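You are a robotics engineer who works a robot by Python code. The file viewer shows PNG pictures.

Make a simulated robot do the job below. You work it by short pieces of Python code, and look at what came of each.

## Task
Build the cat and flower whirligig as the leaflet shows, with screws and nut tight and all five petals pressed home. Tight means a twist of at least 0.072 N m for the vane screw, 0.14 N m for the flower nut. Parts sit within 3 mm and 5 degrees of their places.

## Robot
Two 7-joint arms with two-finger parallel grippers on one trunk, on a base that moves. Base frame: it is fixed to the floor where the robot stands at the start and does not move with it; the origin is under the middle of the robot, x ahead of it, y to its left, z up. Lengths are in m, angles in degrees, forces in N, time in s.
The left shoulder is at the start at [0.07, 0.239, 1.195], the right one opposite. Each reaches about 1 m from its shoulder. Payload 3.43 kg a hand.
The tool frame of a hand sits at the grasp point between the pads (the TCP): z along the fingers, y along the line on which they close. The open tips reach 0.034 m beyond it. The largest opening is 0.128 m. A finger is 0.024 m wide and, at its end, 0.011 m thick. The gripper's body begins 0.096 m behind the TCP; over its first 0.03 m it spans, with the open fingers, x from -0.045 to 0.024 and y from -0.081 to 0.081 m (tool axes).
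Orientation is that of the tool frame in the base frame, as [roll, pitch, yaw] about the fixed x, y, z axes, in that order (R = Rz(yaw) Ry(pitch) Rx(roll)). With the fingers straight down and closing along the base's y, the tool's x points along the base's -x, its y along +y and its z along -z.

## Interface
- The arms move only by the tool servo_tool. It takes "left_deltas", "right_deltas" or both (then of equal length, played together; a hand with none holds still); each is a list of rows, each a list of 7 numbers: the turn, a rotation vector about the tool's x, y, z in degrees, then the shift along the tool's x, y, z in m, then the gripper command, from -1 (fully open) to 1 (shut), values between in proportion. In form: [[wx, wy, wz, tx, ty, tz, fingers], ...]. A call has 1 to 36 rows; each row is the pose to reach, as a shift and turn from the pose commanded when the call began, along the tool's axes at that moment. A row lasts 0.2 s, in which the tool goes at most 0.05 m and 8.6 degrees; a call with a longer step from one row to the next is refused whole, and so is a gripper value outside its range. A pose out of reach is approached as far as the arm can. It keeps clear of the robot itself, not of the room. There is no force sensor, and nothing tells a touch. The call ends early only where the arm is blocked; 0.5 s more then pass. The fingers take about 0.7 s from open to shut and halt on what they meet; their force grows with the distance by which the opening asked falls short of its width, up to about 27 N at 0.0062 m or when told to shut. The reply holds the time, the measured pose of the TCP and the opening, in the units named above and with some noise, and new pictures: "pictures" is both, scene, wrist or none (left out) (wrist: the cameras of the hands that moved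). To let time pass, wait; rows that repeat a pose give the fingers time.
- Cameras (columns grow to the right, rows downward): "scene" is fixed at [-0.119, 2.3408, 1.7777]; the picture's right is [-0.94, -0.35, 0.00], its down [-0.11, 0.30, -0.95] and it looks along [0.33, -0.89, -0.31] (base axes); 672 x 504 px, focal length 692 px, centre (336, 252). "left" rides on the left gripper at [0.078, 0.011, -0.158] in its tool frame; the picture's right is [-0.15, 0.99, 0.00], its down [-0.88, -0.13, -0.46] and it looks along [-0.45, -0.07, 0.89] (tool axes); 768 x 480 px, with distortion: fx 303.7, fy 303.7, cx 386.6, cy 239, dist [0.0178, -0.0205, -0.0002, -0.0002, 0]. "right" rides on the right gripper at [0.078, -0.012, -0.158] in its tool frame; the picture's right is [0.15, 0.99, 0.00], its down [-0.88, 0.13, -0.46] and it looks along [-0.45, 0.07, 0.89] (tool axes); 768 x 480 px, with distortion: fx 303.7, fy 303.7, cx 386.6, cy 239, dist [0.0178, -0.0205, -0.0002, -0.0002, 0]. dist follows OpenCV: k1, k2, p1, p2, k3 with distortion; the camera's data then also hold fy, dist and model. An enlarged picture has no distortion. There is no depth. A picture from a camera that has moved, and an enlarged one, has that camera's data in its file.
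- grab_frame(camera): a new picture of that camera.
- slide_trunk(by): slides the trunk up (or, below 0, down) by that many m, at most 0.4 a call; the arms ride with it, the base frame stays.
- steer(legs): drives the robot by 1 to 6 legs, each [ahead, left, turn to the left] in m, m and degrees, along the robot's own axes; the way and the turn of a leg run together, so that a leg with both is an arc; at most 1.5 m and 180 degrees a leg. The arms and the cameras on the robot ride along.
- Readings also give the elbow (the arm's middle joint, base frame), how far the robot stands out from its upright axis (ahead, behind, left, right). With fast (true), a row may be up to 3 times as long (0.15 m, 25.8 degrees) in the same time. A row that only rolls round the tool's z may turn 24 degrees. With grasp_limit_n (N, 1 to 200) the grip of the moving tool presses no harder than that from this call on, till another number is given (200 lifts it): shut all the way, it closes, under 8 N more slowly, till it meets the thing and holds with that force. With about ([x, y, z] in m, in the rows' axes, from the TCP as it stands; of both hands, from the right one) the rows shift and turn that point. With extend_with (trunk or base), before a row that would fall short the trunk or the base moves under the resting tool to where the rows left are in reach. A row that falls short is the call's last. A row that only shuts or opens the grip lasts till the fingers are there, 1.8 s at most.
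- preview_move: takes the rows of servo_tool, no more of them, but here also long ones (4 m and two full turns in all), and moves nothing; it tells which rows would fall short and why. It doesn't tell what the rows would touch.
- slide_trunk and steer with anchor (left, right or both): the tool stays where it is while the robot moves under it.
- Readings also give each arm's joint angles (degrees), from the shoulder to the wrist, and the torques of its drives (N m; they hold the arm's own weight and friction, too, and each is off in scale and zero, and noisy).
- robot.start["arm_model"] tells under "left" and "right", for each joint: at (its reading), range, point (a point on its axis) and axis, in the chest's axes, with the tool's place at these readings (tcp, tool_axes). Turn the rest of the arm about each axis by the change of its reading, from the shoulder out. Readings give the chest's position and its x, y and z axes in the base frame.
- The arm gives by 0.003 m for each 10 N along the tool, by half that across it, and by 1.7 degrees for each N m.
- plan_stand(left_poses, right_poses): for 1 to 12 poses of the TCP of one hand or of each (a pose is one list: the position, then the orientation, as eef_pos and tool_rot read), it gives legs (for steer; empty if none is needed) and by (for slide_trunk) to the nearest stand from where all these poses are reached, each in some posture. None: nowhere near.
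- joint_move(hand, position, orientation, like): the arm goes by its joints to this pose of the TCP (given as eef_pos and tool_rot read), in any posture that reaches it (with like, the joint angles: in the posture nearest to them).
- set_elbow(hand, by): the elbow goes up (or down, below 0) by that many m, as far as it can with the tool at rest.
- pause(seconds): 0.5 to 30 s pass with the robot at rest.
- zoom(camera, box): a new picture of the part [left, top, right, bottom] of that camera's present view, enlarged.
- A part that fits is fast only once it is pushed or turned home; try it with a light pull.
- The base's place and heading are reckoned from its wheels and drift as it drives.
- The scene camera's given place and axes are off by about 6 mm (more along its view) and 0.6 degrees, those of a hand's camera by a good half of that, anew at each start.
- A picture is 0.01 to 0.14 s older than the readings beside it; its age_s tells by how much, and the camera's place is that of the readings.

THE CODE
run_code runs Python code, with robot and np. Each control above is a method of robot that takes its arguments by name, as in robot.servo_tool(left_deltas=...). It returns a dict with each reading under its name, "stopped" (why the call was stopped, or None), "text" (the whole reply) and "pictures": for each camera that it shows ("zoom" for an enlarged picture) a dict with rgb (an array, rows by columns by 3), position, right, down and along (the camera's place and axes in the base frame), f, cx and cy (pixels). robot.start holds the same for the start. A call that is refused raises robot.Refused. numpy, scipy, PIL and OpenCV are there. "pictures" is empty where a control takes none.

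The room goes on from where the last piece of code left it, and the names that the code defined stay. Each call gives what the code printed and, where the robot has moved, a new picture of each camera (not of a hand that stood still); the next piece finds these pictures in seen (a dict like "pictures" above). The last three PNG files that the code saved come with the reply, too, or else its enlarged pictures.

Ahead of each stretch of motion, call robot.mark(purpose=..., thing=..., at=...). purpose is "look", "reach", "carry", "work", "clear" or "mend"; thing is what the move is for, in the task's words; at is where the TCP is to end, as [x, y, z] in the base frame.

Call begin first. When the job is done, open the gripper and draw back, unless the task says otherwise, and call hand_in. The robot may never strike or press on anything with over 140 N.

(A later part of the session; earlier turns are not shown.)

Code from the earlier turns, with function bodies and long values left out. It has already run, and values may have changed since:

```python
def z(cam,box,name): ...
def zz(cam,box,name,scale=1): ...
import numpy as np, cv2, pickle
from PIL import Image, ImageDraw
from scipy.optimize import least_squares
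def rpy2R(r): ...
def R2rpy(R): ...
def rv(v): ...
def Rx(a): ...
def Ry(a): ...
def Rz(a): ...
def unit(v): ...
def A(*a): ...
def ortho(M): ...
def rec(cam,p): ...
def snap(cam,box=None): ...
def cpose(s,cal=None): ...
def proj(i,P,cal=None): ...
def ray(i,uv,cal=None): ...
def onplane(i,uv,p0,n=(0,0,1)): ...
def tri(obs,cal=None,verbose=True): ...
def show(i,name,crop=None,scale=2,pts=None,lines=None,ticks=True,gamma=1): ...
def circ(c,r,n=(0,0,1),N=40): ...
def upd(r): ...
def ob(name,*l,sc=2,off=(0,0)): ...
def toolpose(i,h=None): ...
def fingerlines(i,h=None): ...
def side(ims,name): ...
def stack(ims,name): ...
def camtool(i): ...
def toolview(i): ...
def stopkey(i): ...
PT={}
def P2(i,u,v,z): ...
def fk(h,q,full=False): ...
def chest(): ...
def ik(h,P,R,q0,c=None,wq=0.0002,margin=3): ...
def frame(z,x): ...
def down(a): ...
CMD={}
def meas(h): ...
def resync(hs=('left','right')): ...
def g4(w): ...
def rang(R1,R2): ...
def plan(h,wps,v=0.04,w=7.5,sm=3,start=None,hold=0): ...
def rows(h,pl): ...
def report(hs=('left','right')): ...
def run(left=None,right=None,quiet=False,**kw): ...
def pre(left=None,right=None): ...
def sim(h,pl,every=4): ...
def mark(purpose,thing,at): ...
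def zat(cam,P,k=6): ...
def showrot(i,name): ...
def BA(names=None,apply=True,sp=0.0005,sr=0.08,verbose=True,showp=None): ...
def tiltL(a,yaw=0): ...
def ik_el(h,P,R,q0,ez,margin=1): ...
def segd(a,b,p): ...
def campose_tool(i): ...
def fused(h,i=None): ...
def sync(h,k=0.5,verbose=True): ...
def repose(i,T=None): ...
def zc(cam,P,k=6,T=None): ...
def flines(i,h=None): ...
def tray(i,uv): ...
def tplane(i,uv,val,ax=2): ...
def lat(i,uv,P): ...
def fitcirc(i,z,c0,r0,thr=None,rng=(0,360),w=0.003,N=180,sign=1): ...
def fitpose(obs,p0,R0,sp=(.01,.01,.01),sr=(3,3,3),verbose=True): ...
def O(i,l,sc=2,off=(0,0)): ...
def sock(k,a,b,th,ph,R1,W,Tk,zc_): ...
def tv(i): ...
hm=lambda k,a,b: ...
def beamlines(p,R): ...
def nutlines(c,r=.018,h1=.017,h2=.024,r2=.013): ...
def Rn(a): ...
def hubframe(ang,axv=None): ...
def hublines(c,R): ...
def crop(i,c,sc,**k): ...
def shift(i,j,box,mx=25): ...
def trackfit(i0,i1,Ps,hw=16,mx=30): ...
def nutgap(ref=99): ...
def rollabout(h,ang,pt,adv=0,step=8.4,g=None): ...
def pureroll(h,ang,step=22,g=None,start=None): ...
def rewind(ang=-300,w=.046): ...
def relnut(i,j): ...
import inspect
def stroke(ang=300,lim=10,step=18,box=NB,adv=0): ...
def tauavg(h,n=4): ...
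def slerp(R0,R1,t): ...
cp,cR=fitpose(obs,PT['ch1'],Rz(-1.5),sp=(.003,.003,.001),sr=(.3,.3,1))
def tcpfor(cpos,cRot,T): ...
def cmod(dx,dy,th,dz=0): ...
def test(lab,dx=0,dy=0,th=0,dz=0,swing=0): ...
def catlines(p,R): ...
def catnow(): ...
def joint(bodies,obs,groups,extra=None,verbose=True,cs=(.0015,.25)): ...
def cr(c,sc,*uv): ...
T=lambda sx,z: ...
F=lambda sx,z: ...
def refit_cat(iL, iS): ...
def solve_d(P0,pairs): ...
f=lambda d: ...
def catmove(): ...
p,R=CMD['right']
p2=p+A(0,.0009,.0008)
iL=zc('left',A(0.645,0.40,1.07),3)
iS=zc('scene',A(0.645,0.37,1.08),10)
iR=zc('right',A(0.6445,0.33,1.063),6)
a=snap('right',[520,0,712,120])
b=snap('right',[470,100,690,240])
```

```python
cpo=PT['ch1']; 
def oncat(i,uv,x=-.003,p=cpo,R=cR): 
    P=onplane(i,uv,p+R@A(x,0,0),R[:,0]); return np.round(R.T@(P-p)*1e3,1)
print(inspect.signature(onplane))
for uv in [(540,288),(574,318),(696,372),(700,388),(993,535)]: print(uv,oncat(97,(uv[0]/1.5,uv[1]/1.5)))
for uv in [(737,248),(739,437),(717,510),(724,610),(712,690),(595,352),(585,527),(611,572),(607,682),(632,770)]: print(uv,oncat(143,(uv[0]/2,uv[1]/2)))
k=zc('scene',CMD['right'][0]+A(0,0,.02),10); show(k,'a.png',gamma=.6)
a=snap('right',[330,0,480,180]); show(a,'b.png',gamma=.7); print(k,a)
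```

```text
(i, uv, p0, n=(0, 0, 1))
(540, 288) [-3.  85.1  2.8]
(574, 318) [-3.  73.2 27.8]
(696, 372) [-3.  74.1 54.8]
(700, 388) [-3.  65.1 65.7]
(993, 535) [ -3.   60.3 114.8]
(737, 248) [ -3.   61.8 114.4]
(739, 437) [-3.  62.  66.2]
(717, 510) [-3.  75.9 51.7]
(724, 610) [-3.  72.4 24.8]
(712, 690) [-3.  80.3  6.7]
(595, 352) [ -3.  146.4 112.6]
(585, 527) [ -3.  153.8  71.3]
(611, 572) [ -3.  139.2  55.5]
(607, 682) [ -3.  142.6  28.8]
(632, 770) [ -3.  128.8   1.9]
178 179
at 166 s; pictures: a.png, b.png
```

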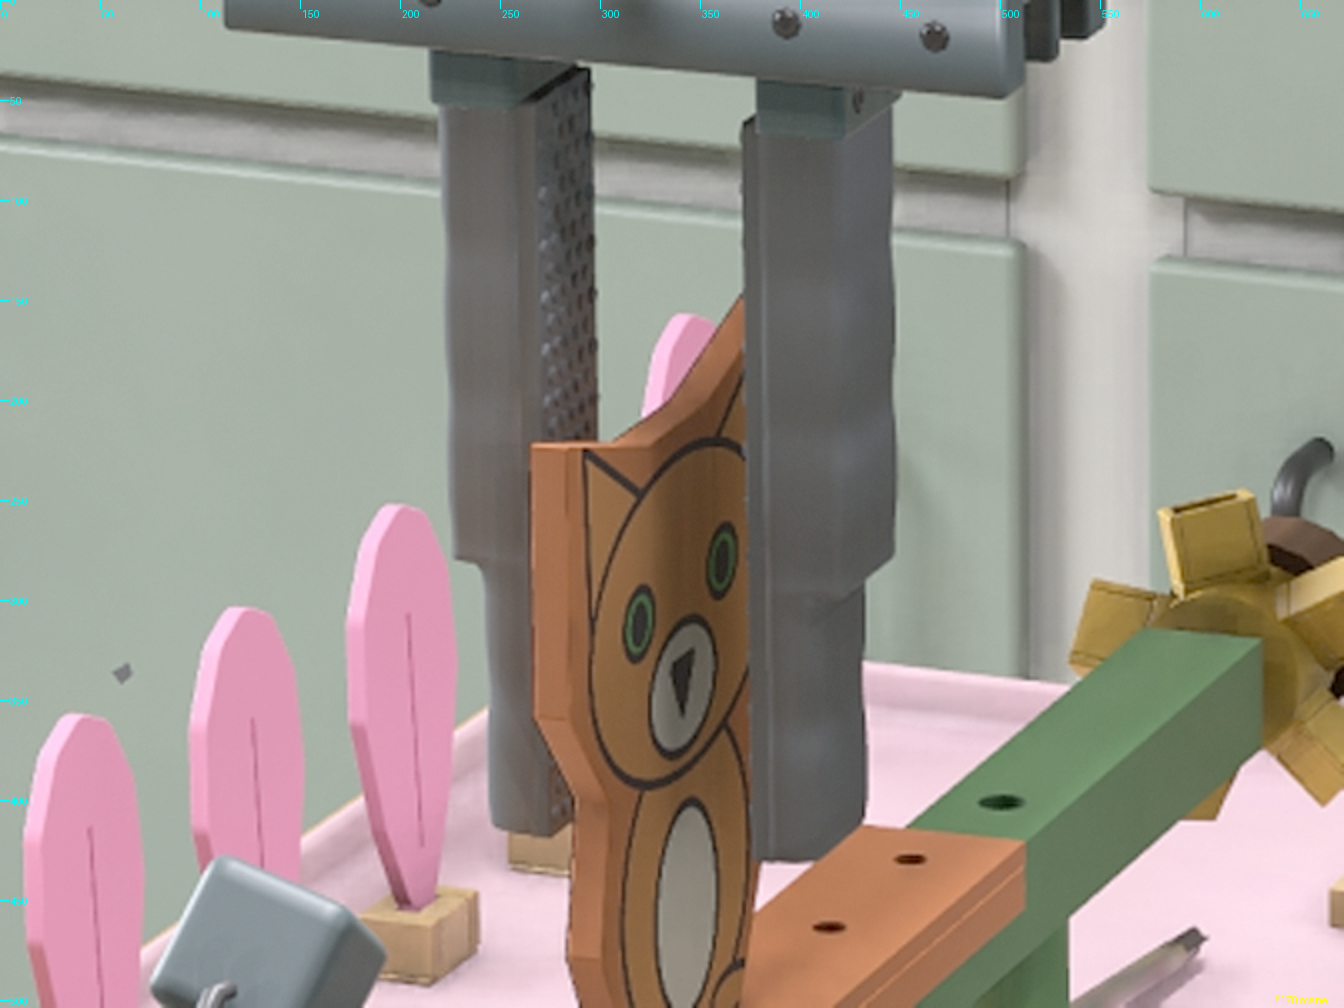

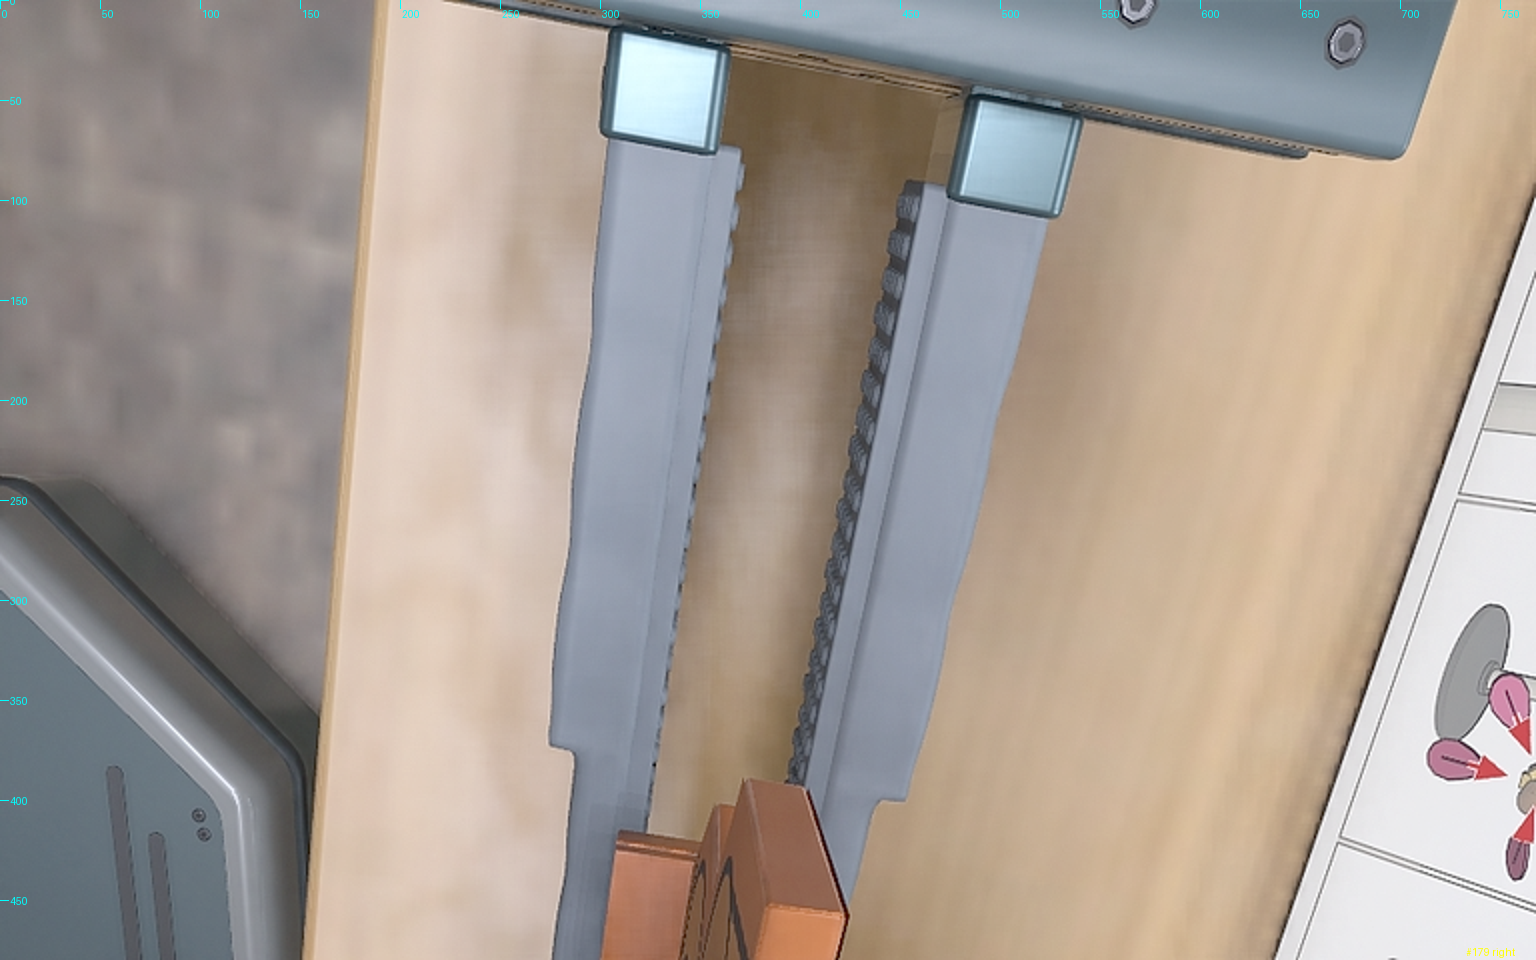

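```python
p,R=CMD['right']
mark('clear','cat vane',A(0.650,0.25,1.14))
pl=plan('right',[dict(p=p+A(0,-.075,.004),R=R,v=.025),dict(p=A(0.655,0.252,1.14),R=R,g=g4(.018))])
run(None,pl,quiet=True); report(['right']); sync('right',.5)
iR=zc('right',A(0.6445,0.33,1.063),6); show(iR,'a.png',gamma=.6); print(iR)
iL=zc('left',A(0.645,0.40,1.07),3); iS=zc('scene',A(0.645,0.37,1.08),10)
print(shift(173,iL,(300,340,490,430)),shift(174,iS,(215,355,315,410)),iL,iS); show(iS,'b.png')
```

```text
R [0.6544 0.2513 1.1407] err mm [-0.6 -0.7  0.7] deg [-0.01  0.02 -0.01] gap 0.0186 
   q [106.1, 6.2, -96.1, 97.2, -74.7, 83.8, 5.2] tau [27.9, 2.09, 8.09, -2.52, 0.27, 0.44, 0.11]
sync right [-0.98 -0.37  0.4 ] [0.04 0.01 0.  ]
180
(array([-0.0702,  0.0988]), 0.86) (array([-0.3553, -0.087 ]), 0.91) 181 182
at 168 s; pictures: scene, right, a.png, b.png
```

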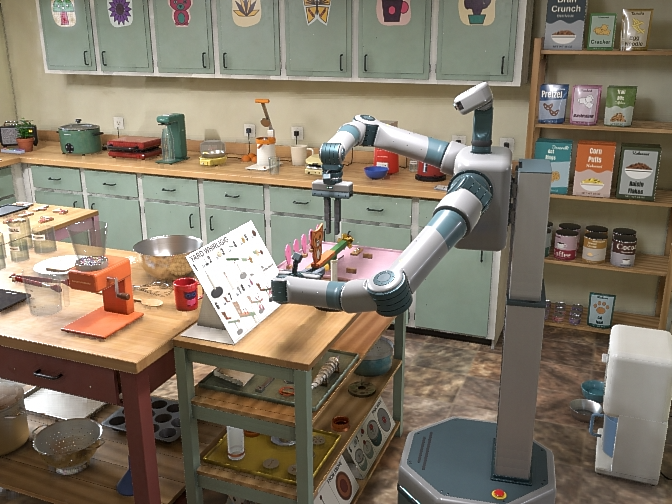

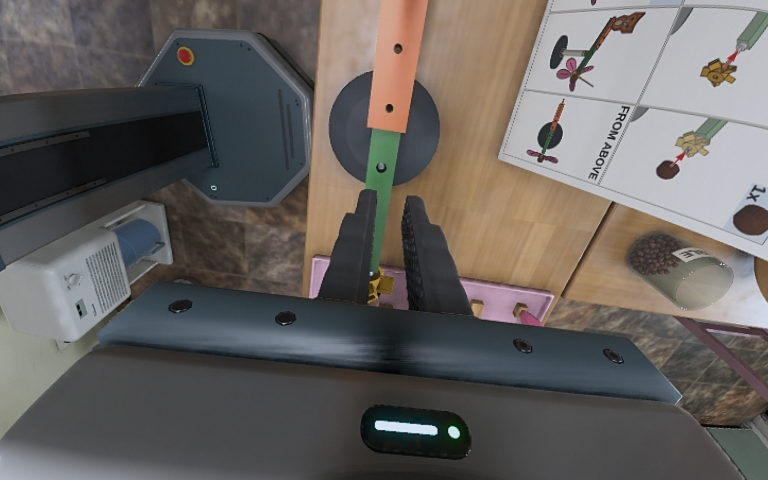

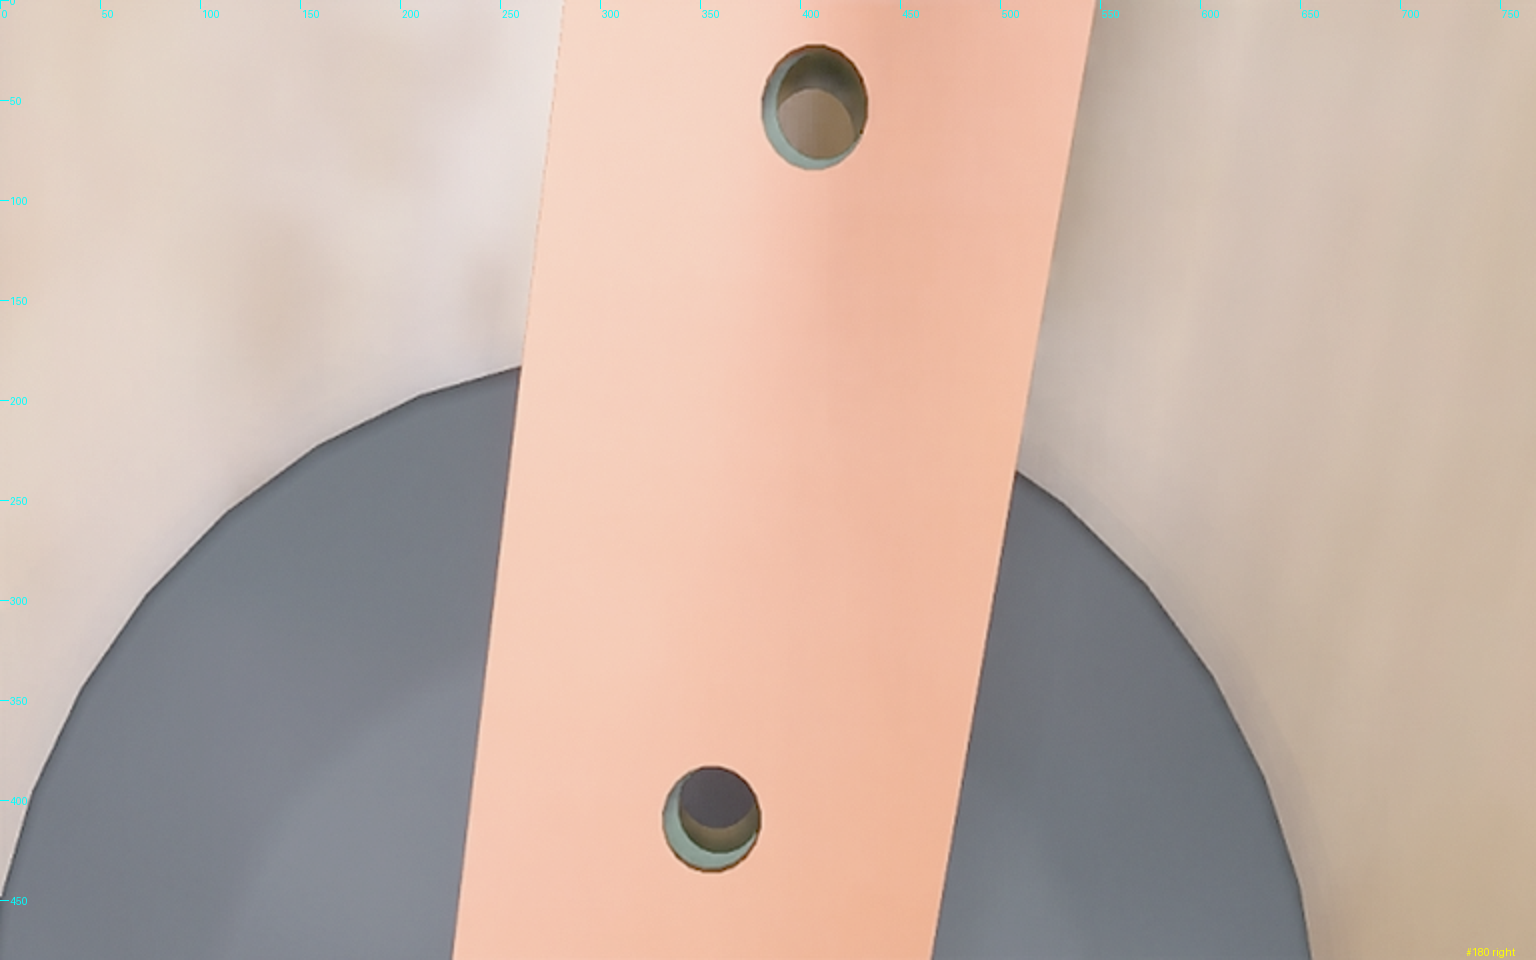

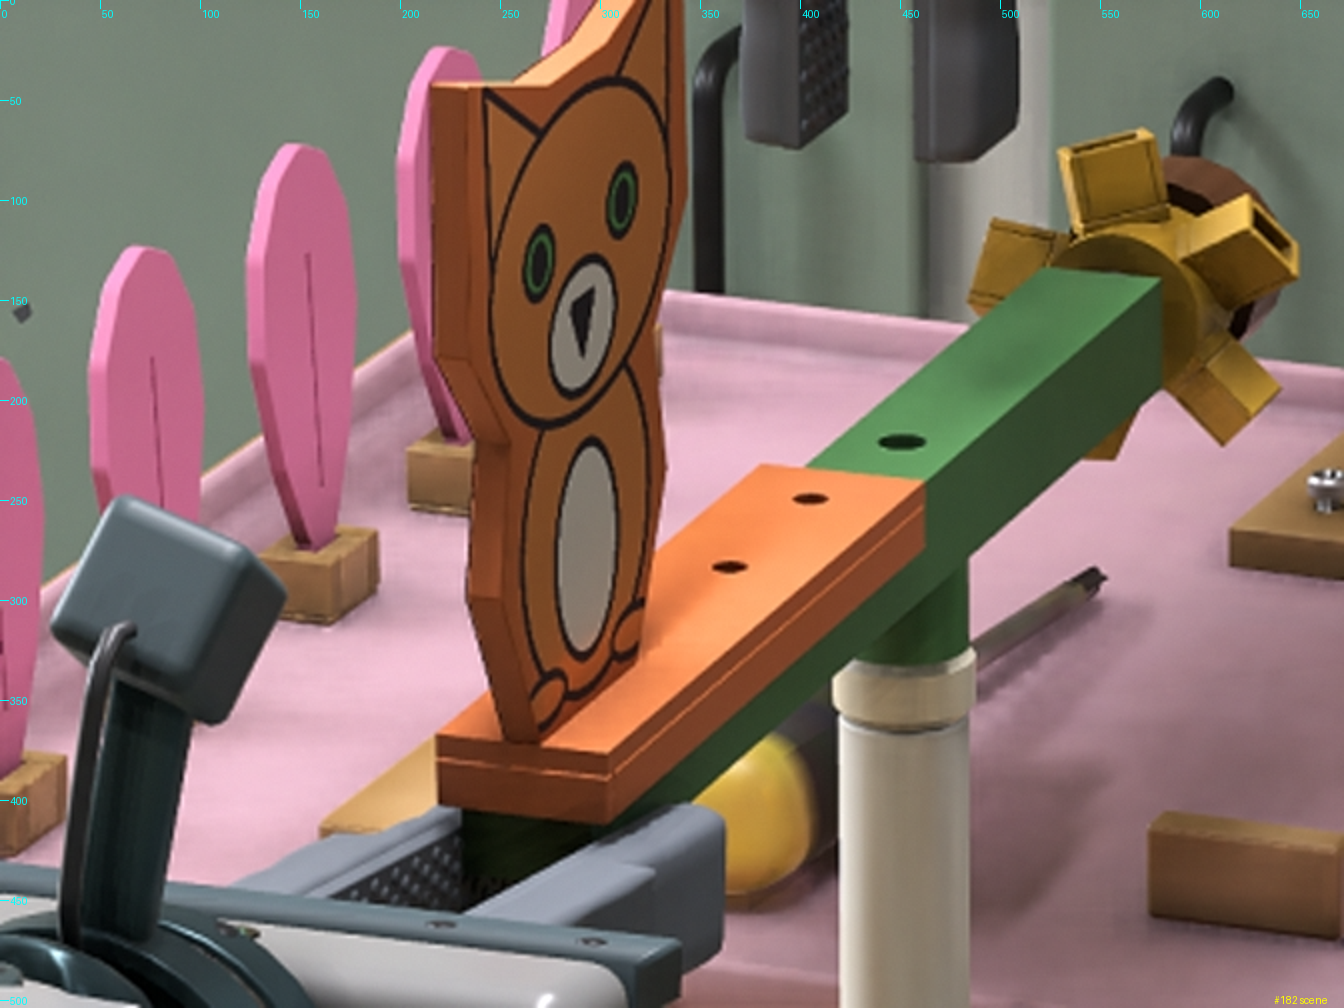

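```python
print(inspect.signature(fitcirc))
def circfit(i,pts,z):
    P=np.array([onplane(i,(u/2,v/2),A(0,0,z))[:2] for u,v in pts]); s=least_squares(lambda x:np.linalg.norm(P-x[:2],axis=1)-x[2],[*P.mean(0),.003]); return np.round(s.x*1e3,2),np.round(s.fun*1e3,2)
print('cat2',circfit(180,[(762,108),(815,44),(868,104),(814,170),(775,65),(853,150)],1.0625))
print('beam2',circfit(180,[(777,105),(785,138),(805,157),(825,160),(850,150),(785,68),(803,54)],1.0585))
print('cat1',circfit(180,[(662,820),(712,765),(761,818),(711,872),(677,782),(747,856)],1.0625))
print('beam1',circfit(180,[(679,807),(686,835),(704,850),(722,853),(748,842),(683,783)],1.0585))
ps=PT['s2']; hov=A(ps[0],ps[1],ps[2]+.034+.014)
wps=[dict(p=A(0.70,0.07,1.135),R=down(90)),dict(p=hov+A(-.003,.03,.04),R=down(90)),dict(p=hov,R=down(90),g=g4(.018),v=.02)]
pl=plan('right',wps); print(len(pl)); sim('right',pl); pre(None,pl)
```

```text
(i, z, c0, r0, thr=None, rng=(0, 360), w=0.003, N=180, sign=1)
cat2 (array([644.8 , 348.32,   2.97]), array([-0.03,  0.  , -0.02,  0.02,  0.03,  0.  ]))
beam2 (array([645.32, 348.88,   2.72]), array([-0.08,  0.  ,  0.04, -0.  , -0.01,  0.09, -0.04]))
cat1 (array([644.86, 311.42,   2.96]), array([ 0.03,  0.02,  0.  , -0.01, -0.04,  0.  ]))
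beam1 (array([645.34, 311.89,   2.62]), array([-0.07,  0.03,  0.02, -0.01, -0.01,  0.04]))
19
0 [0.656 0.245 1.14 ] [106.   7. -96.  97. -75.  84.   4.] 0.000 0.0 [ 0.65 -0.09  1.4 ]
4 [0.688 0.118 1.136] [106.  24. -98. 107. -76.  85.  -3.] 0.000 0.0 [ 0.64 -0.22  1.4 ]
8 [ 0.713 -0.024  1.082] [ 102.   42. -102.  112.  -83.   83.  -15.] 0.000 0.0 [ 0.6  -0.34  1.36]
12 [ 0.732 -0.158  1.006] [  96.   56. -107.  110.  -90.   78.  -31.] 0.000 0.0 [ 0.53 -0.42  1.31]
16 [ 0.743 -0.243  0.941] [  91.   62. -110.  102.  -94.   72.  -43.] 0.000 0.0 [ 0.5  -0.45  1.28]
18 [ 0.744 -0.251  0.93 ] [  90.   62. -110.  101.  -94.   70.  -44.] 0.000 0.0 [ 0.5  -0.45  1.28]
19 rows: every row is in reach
at 168 s; pictures: scene
```

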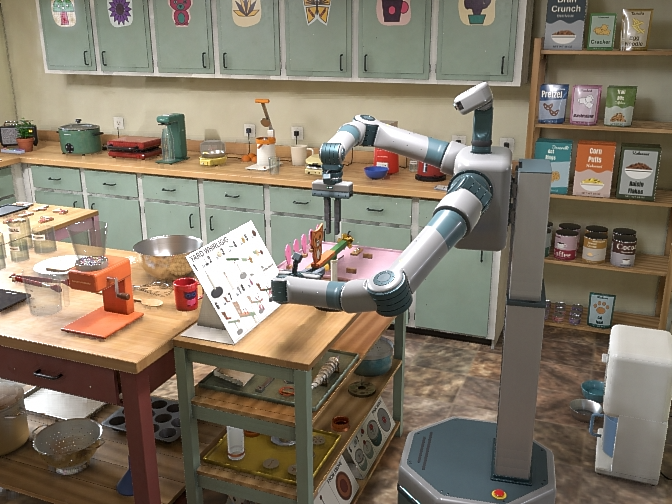

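```python
H1=A(.64515,.3117,1.0627); H2=A(.6451,.34865,1.0626)
mark('reach','vane screw',A(ps[0],ps[1],ps[2]+.0285))
run(None,pl,quiet=True); report(['right']); sync('right',.5)
iR=zc('right',ps,6); iS=zc('scene',ps+A(0,0,.01),14); iL=zc('left',ps,6)
show(iR,'a.png',pts=[ps,PT['s1']],lines=flines(iR)); show(iS,'b.png',pts=[ps,PT['s1']]); print(iR,iS,iL)
```

```text
R [ 0.7428 -0.2504  0.9281] err mm [-0.7  0.6 -1.8] deg [ 0.1  0.2 -0.2] gap 0.0186 
   q [89.0, 63.0, -108.8, 102.3, -94.7, 70.8, -43.5] tau [20.4, 0.25, 7.71, 0.23, 0.09, 0.36, 0.01]
sync right [-0.96 -0.45 -1.67] [ 0.14  0.22 -0.19]
183 184 185
at 173 s; pictures: scene, right, a.png, b.png
```

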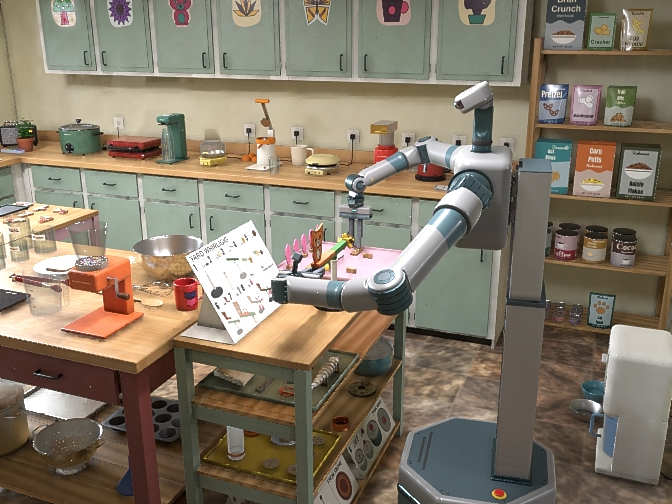

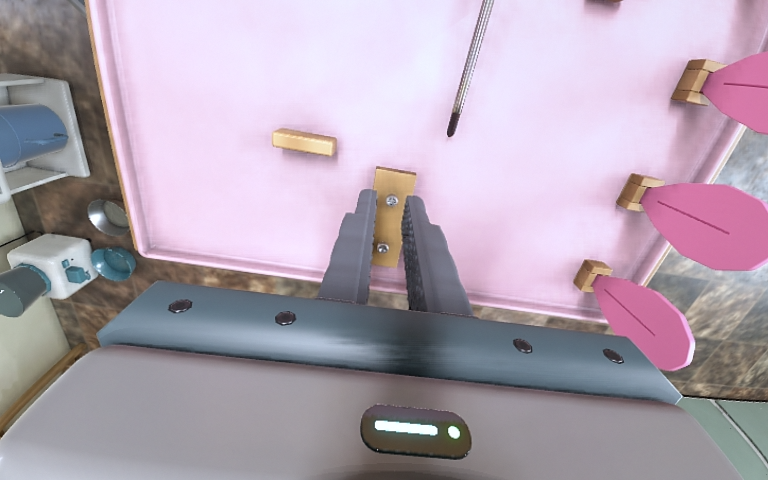

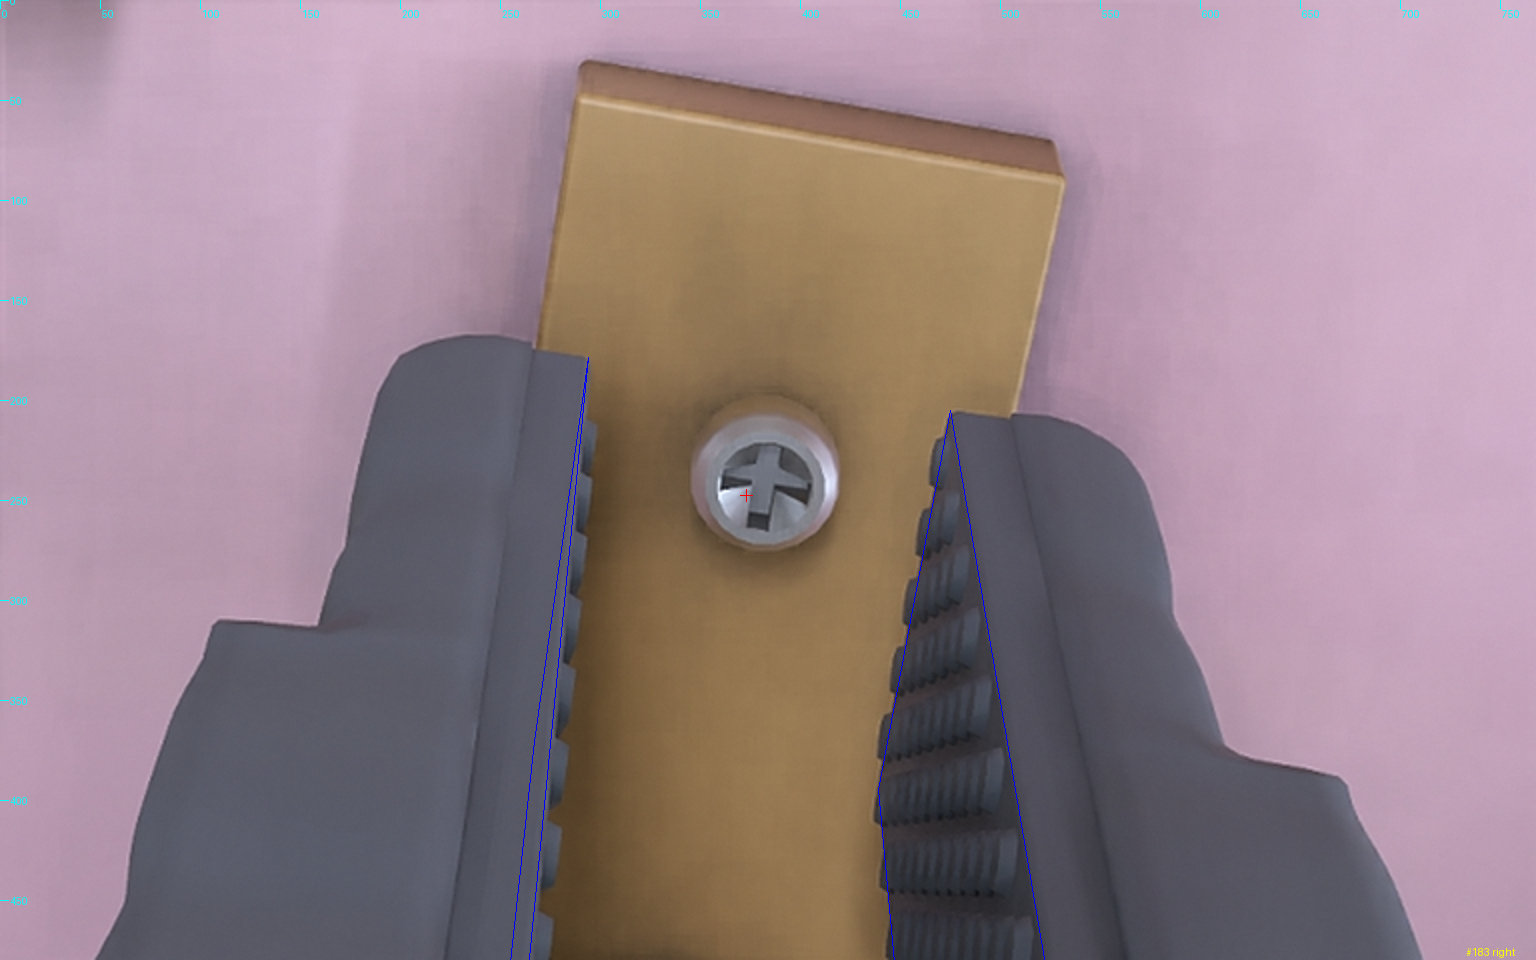

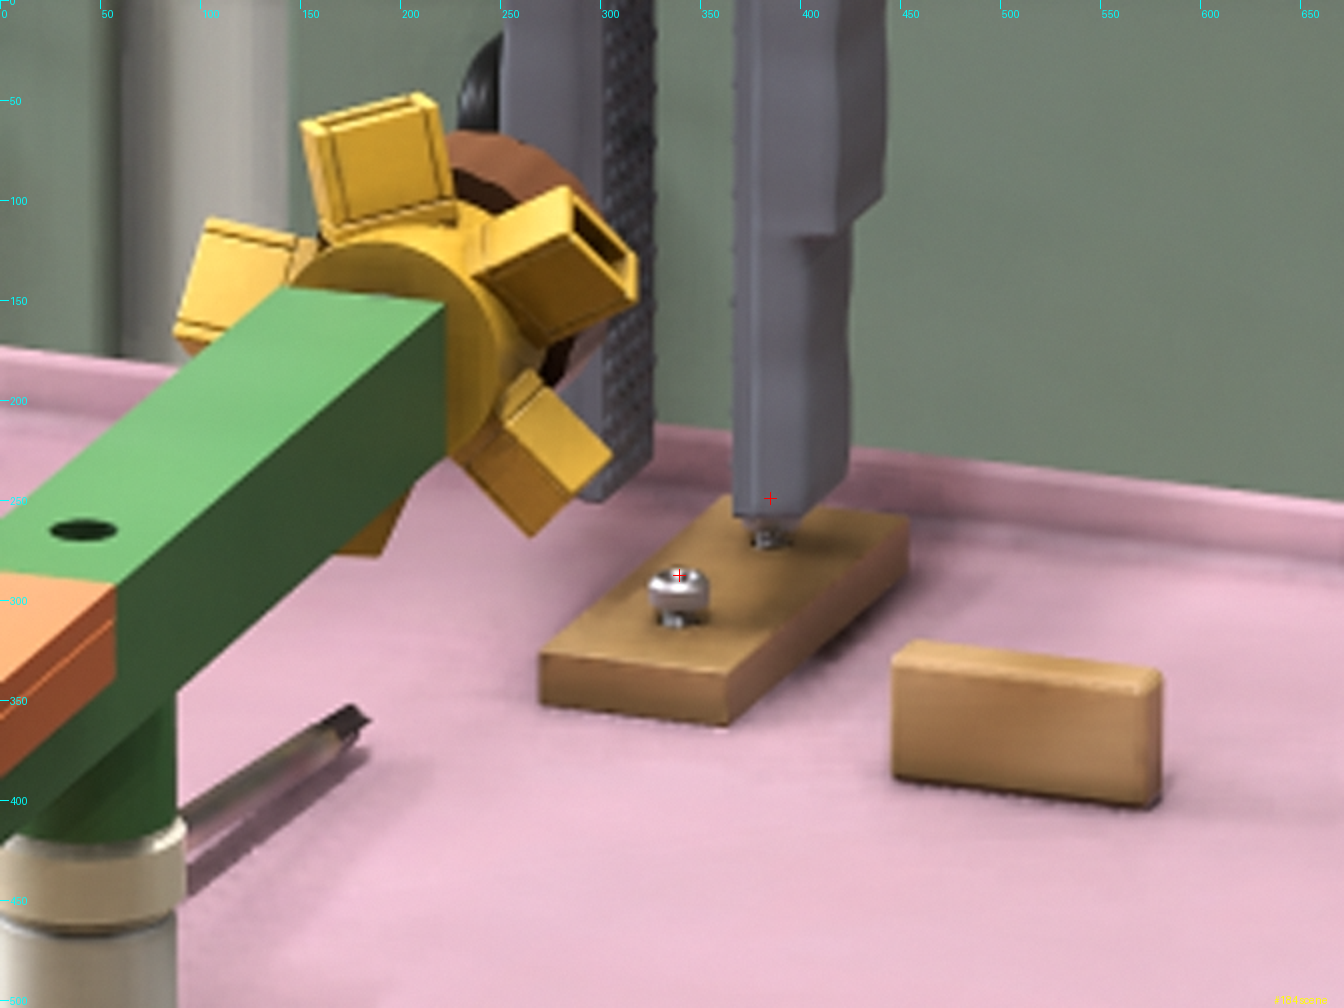

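```python
p,R=CMD['right']
print(onplane(183,(765/2,488/2),A(0,0,.8819)), p)
fl=flines(183); print(np.round([R.T@(q-p) for q in fl[0]],4))
show(184,'a.png',crop=(250,150,480,380),scale=5,lines=fl,pts=[ps],gamma=.8)
print(np.linalg.norm(onplane(183,(691/2,478/2),A(0,0,.880))-onplane(183,(839/2,478/2),A(0,0,.880))))
sdv=zc('right',PT['sdtip']+A(0,.015,0),6); show(sdv,'b.png'); print(sdv)
pv=[zc('right',A(.926,y,.91),3.3) for y in (-.296,-.221,-.146)]; print(pv)
```

```text
[ 0.7445 -0.2504  0.8819] [ 0.743  -0.2512  0.929 ]
[[ 0.0118 -0.0102 -0.05  ]
 [ 0.0118 -0.0102  0.0336]
 [-0.0118 -0.0102  0.0336]
 [-0.0118 -0.0102 -0.05  ]]
0.009010071958578838
186
[187, 188, 189]
at 173 s; pictures: a.png, b.png
```

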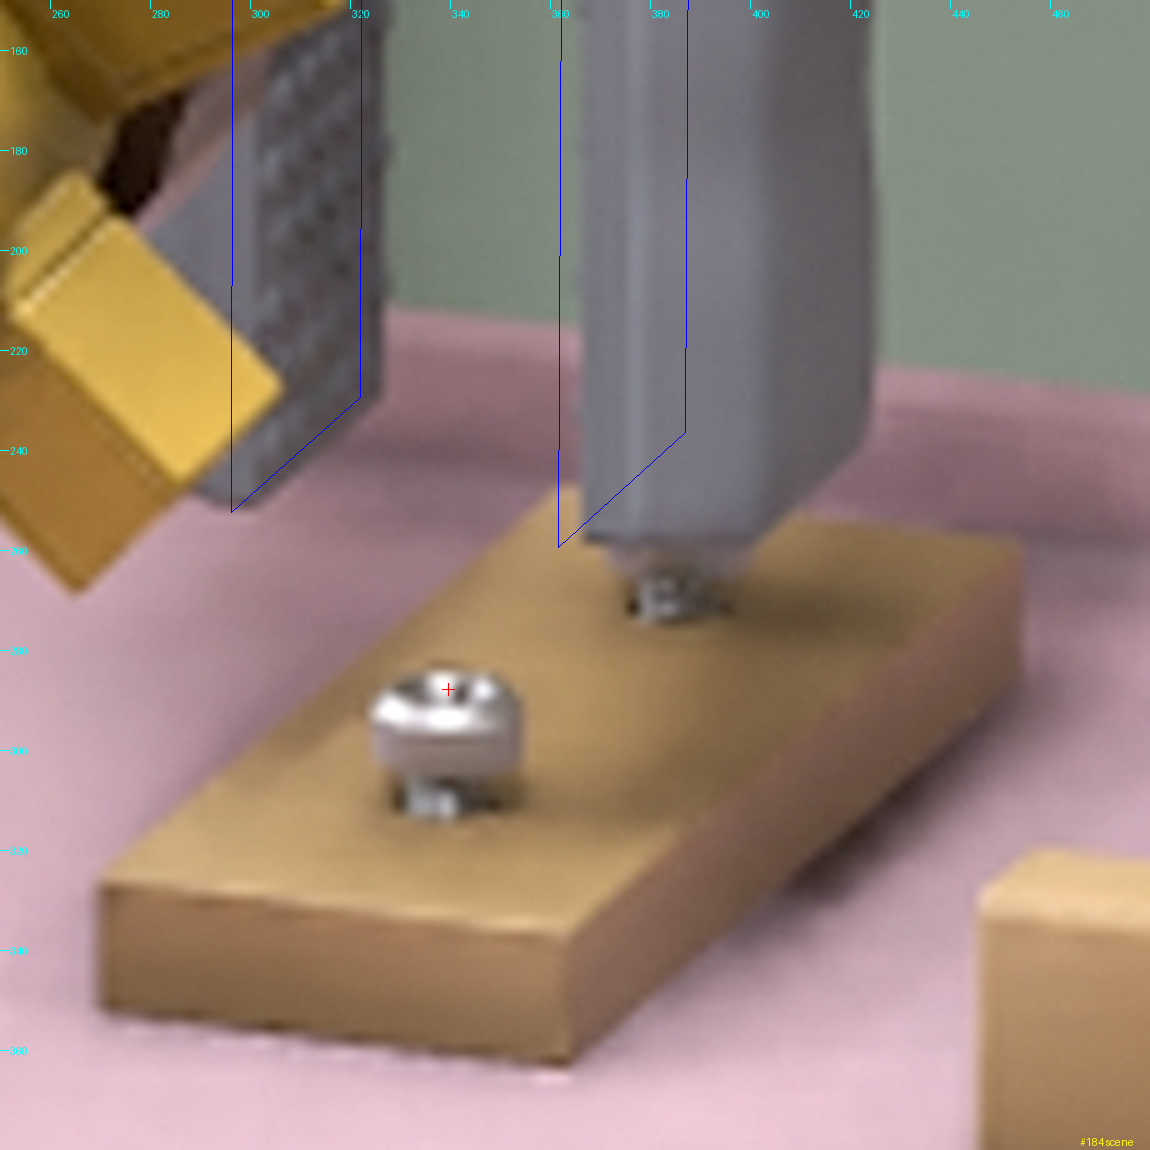

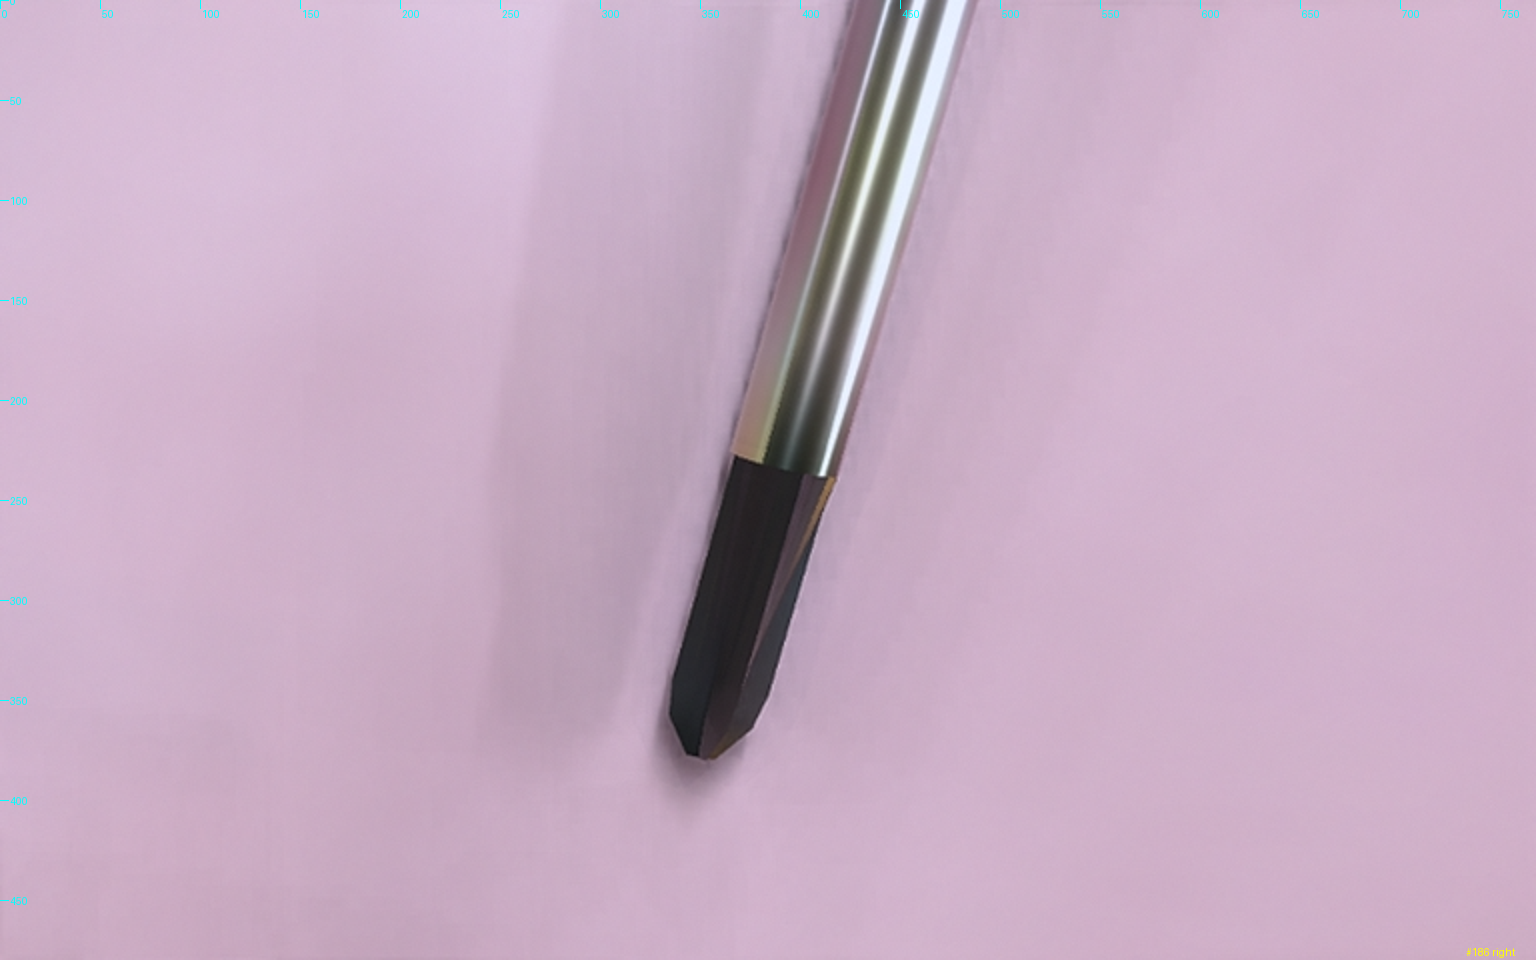

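```python
Rg=down(90); pg=A(.7445,-.2504,.9103)
run(None,plan('right',[dict(p=pg+A(0,0,.008),R=Rg,v=.008),dict(p=pg,R=Rg,v=.004)]),quiet=True); report(['right'])
iR=zc('right',ps,6); iS=zc('scene',ps+A(0,0,.01),14)
side([crop(iR,(260,130,500,350),2.6,pts=[A(pg[0],pg[1],.8819)],lines=flines(iR)),crop(iS,(260,160,480,380),2.6,lines=flines(iR),gamma=.8)],'a.png'); print(iR,iS)
```

```text
R [ 0.7443 -0.2495  0.9101] err mm [-0.2  0.9 -0.2] deg [ 0.1  0.3 -0.2] gap 0.0186 
   q [87.1, 62.0, -109.0, 101.0, -95.6, 69.0, -43.5] tau [21.14, 0.44, 8.88, 0.15, 0.13, 0.34, 0.02]
190 191
at 174 s; pictures: scene, right, a.png
```

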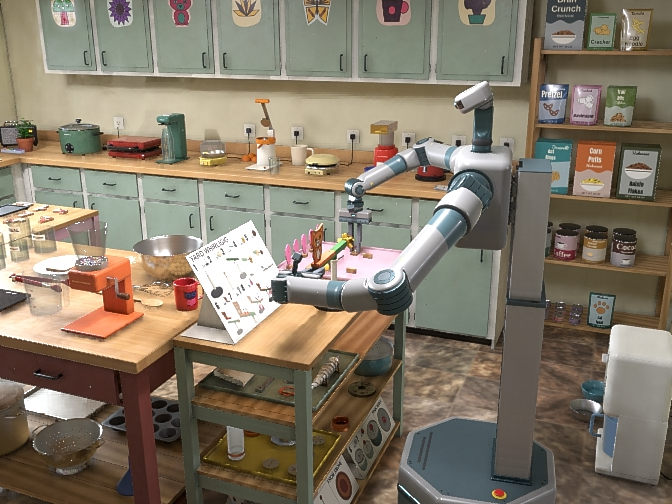

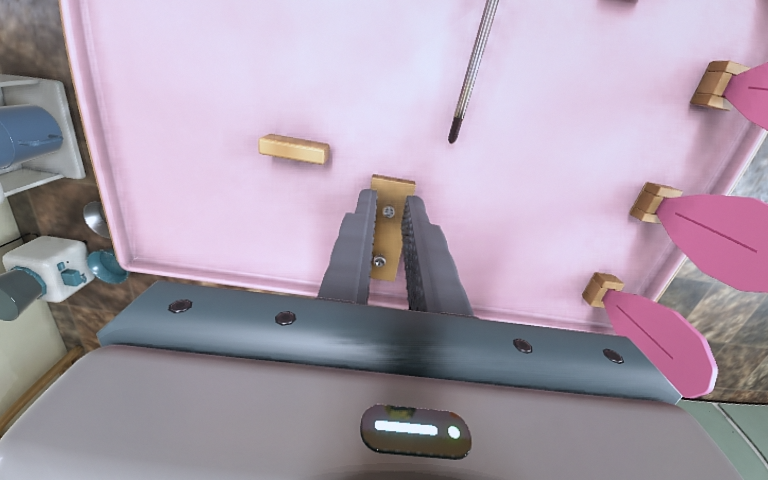

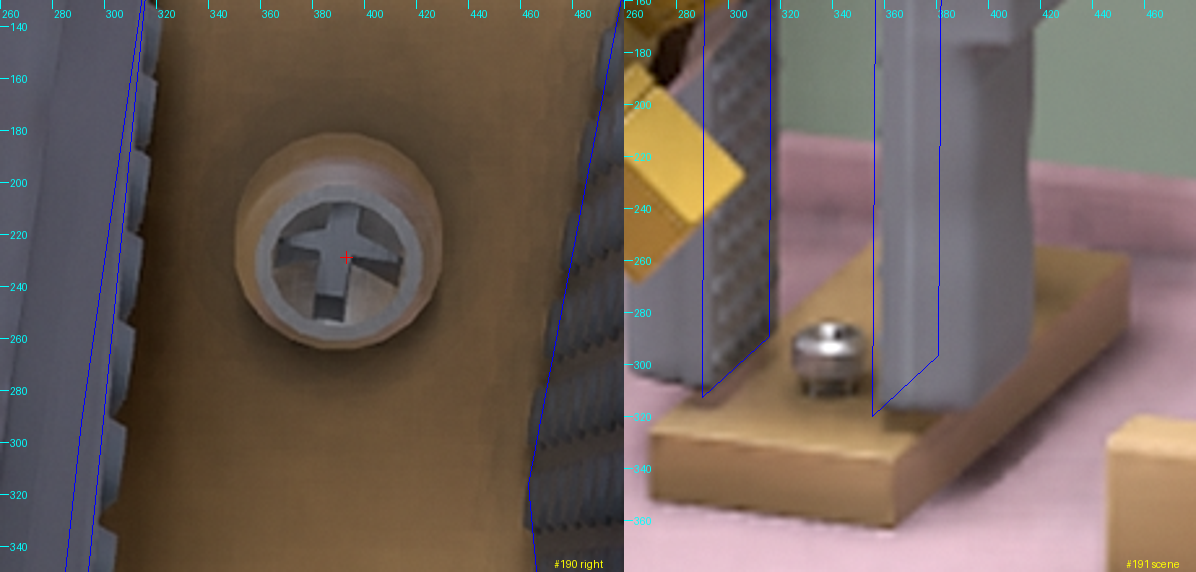

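```python
p,R=CMD['right']; p=p+A(-.0003,-.0003,-.0005)
run(None,[(p,R,g4(.012)),(p,R,1.0),(p,R,1.0),(p,R,1.0)],quiet=True,grasp_limit_n=16); report(['right'])
i0=snap('right',[358,192,422,232])
mark('carry','vane screw',H1+A(0,0,.04))
run(None,plan('right',[dict(p=p+A(0,0,.010),R=R,v=.004),dict(p=p+A(0,0,.022),R=R,v=.008)]),quiet=True); report(['right'])
i1=snap('right',[358,192,422,232]); iS=zc('scene',ps+A(0,0,.01),14)
side([crop(i0,(260,110,500,350),2),crop(i1,(260,110,500,350),2),crop(iS,(260,140,480,380),2,gamma=.8)],'a.png'); print(i0,i1,iS)
```

```text
R [ 0.7436 -0.2502  0.9092] err mm [-0.6  0.5 -0.6] deg [ 0.2 -0.2  0.1] gap 0.0081 
   q [87.0, 62.3, -108.9, 101.3, -96.0, 68.7, -43.7] tau [21.31, 0.44, 8.18, 0.64, 0.12, 0.34, -0.05]
R [ 0.7454 -0.2514  0.9316] err mm [ 1.2 -0.7 -0.2] deg [ 0.2 -0.2  0.2] gap 0.0081 
   q [88.8, 63.0, -107.9, 102.4, -94.9, 71.2, -43.9] tau [21.99, 0.49, 8.41, 0.5, 0.14, 0.39, 0.19]
192 193 194
at 178 s; pictures: scene, right, a.png
```

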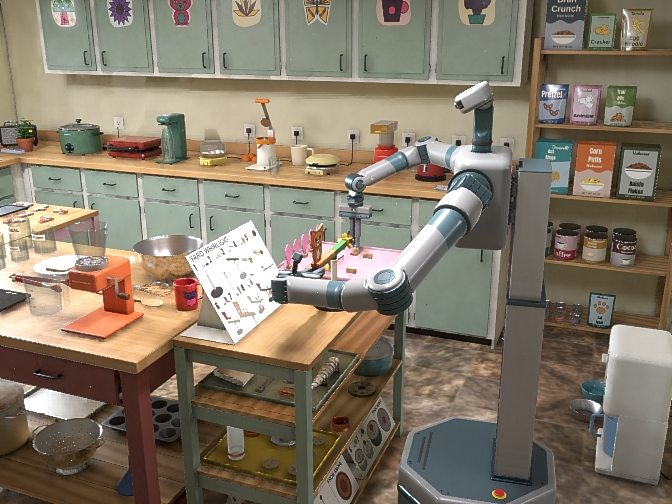

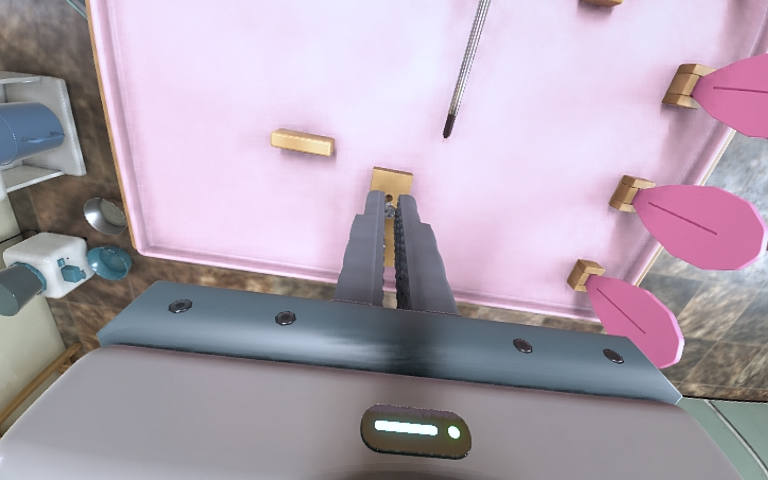

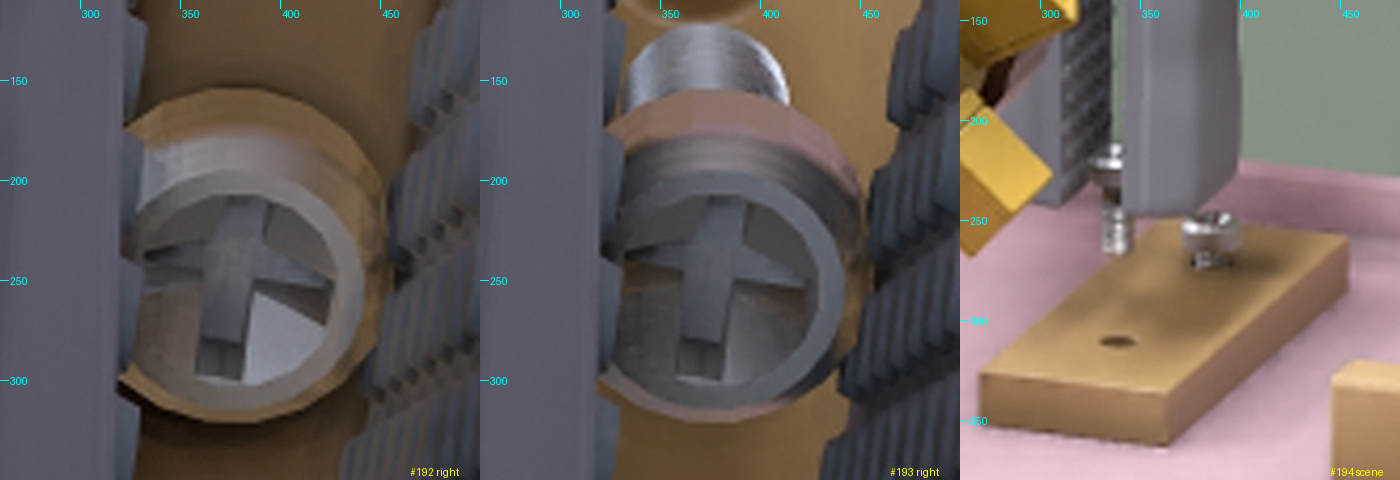

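```python
show(193,'a.png',crop=(290,90,480,340),scale=4); show(194,'b.png',crop=(300,190,400,290),scale=8,gamma=.8)
print(tplane(193,(376,248),0.0283), tplane(193,(373,159),0.0435))
print(np.linalg.norm(tplane(193,(333,160),0.042)-tplane(193,(414,165),0.042)))
print(proj(194,A(.7442,-.2507,.9035))-proj(194,A(.7442,-.2507,.8935)))
```

```text
[-0.0003 -0.0001  0.0283] [-0.0008 -0.0001  0.0435]
0.0048194613455072675
[  0.1746 -32.1453]
at 178 s; pictures: a.png, b.png
```

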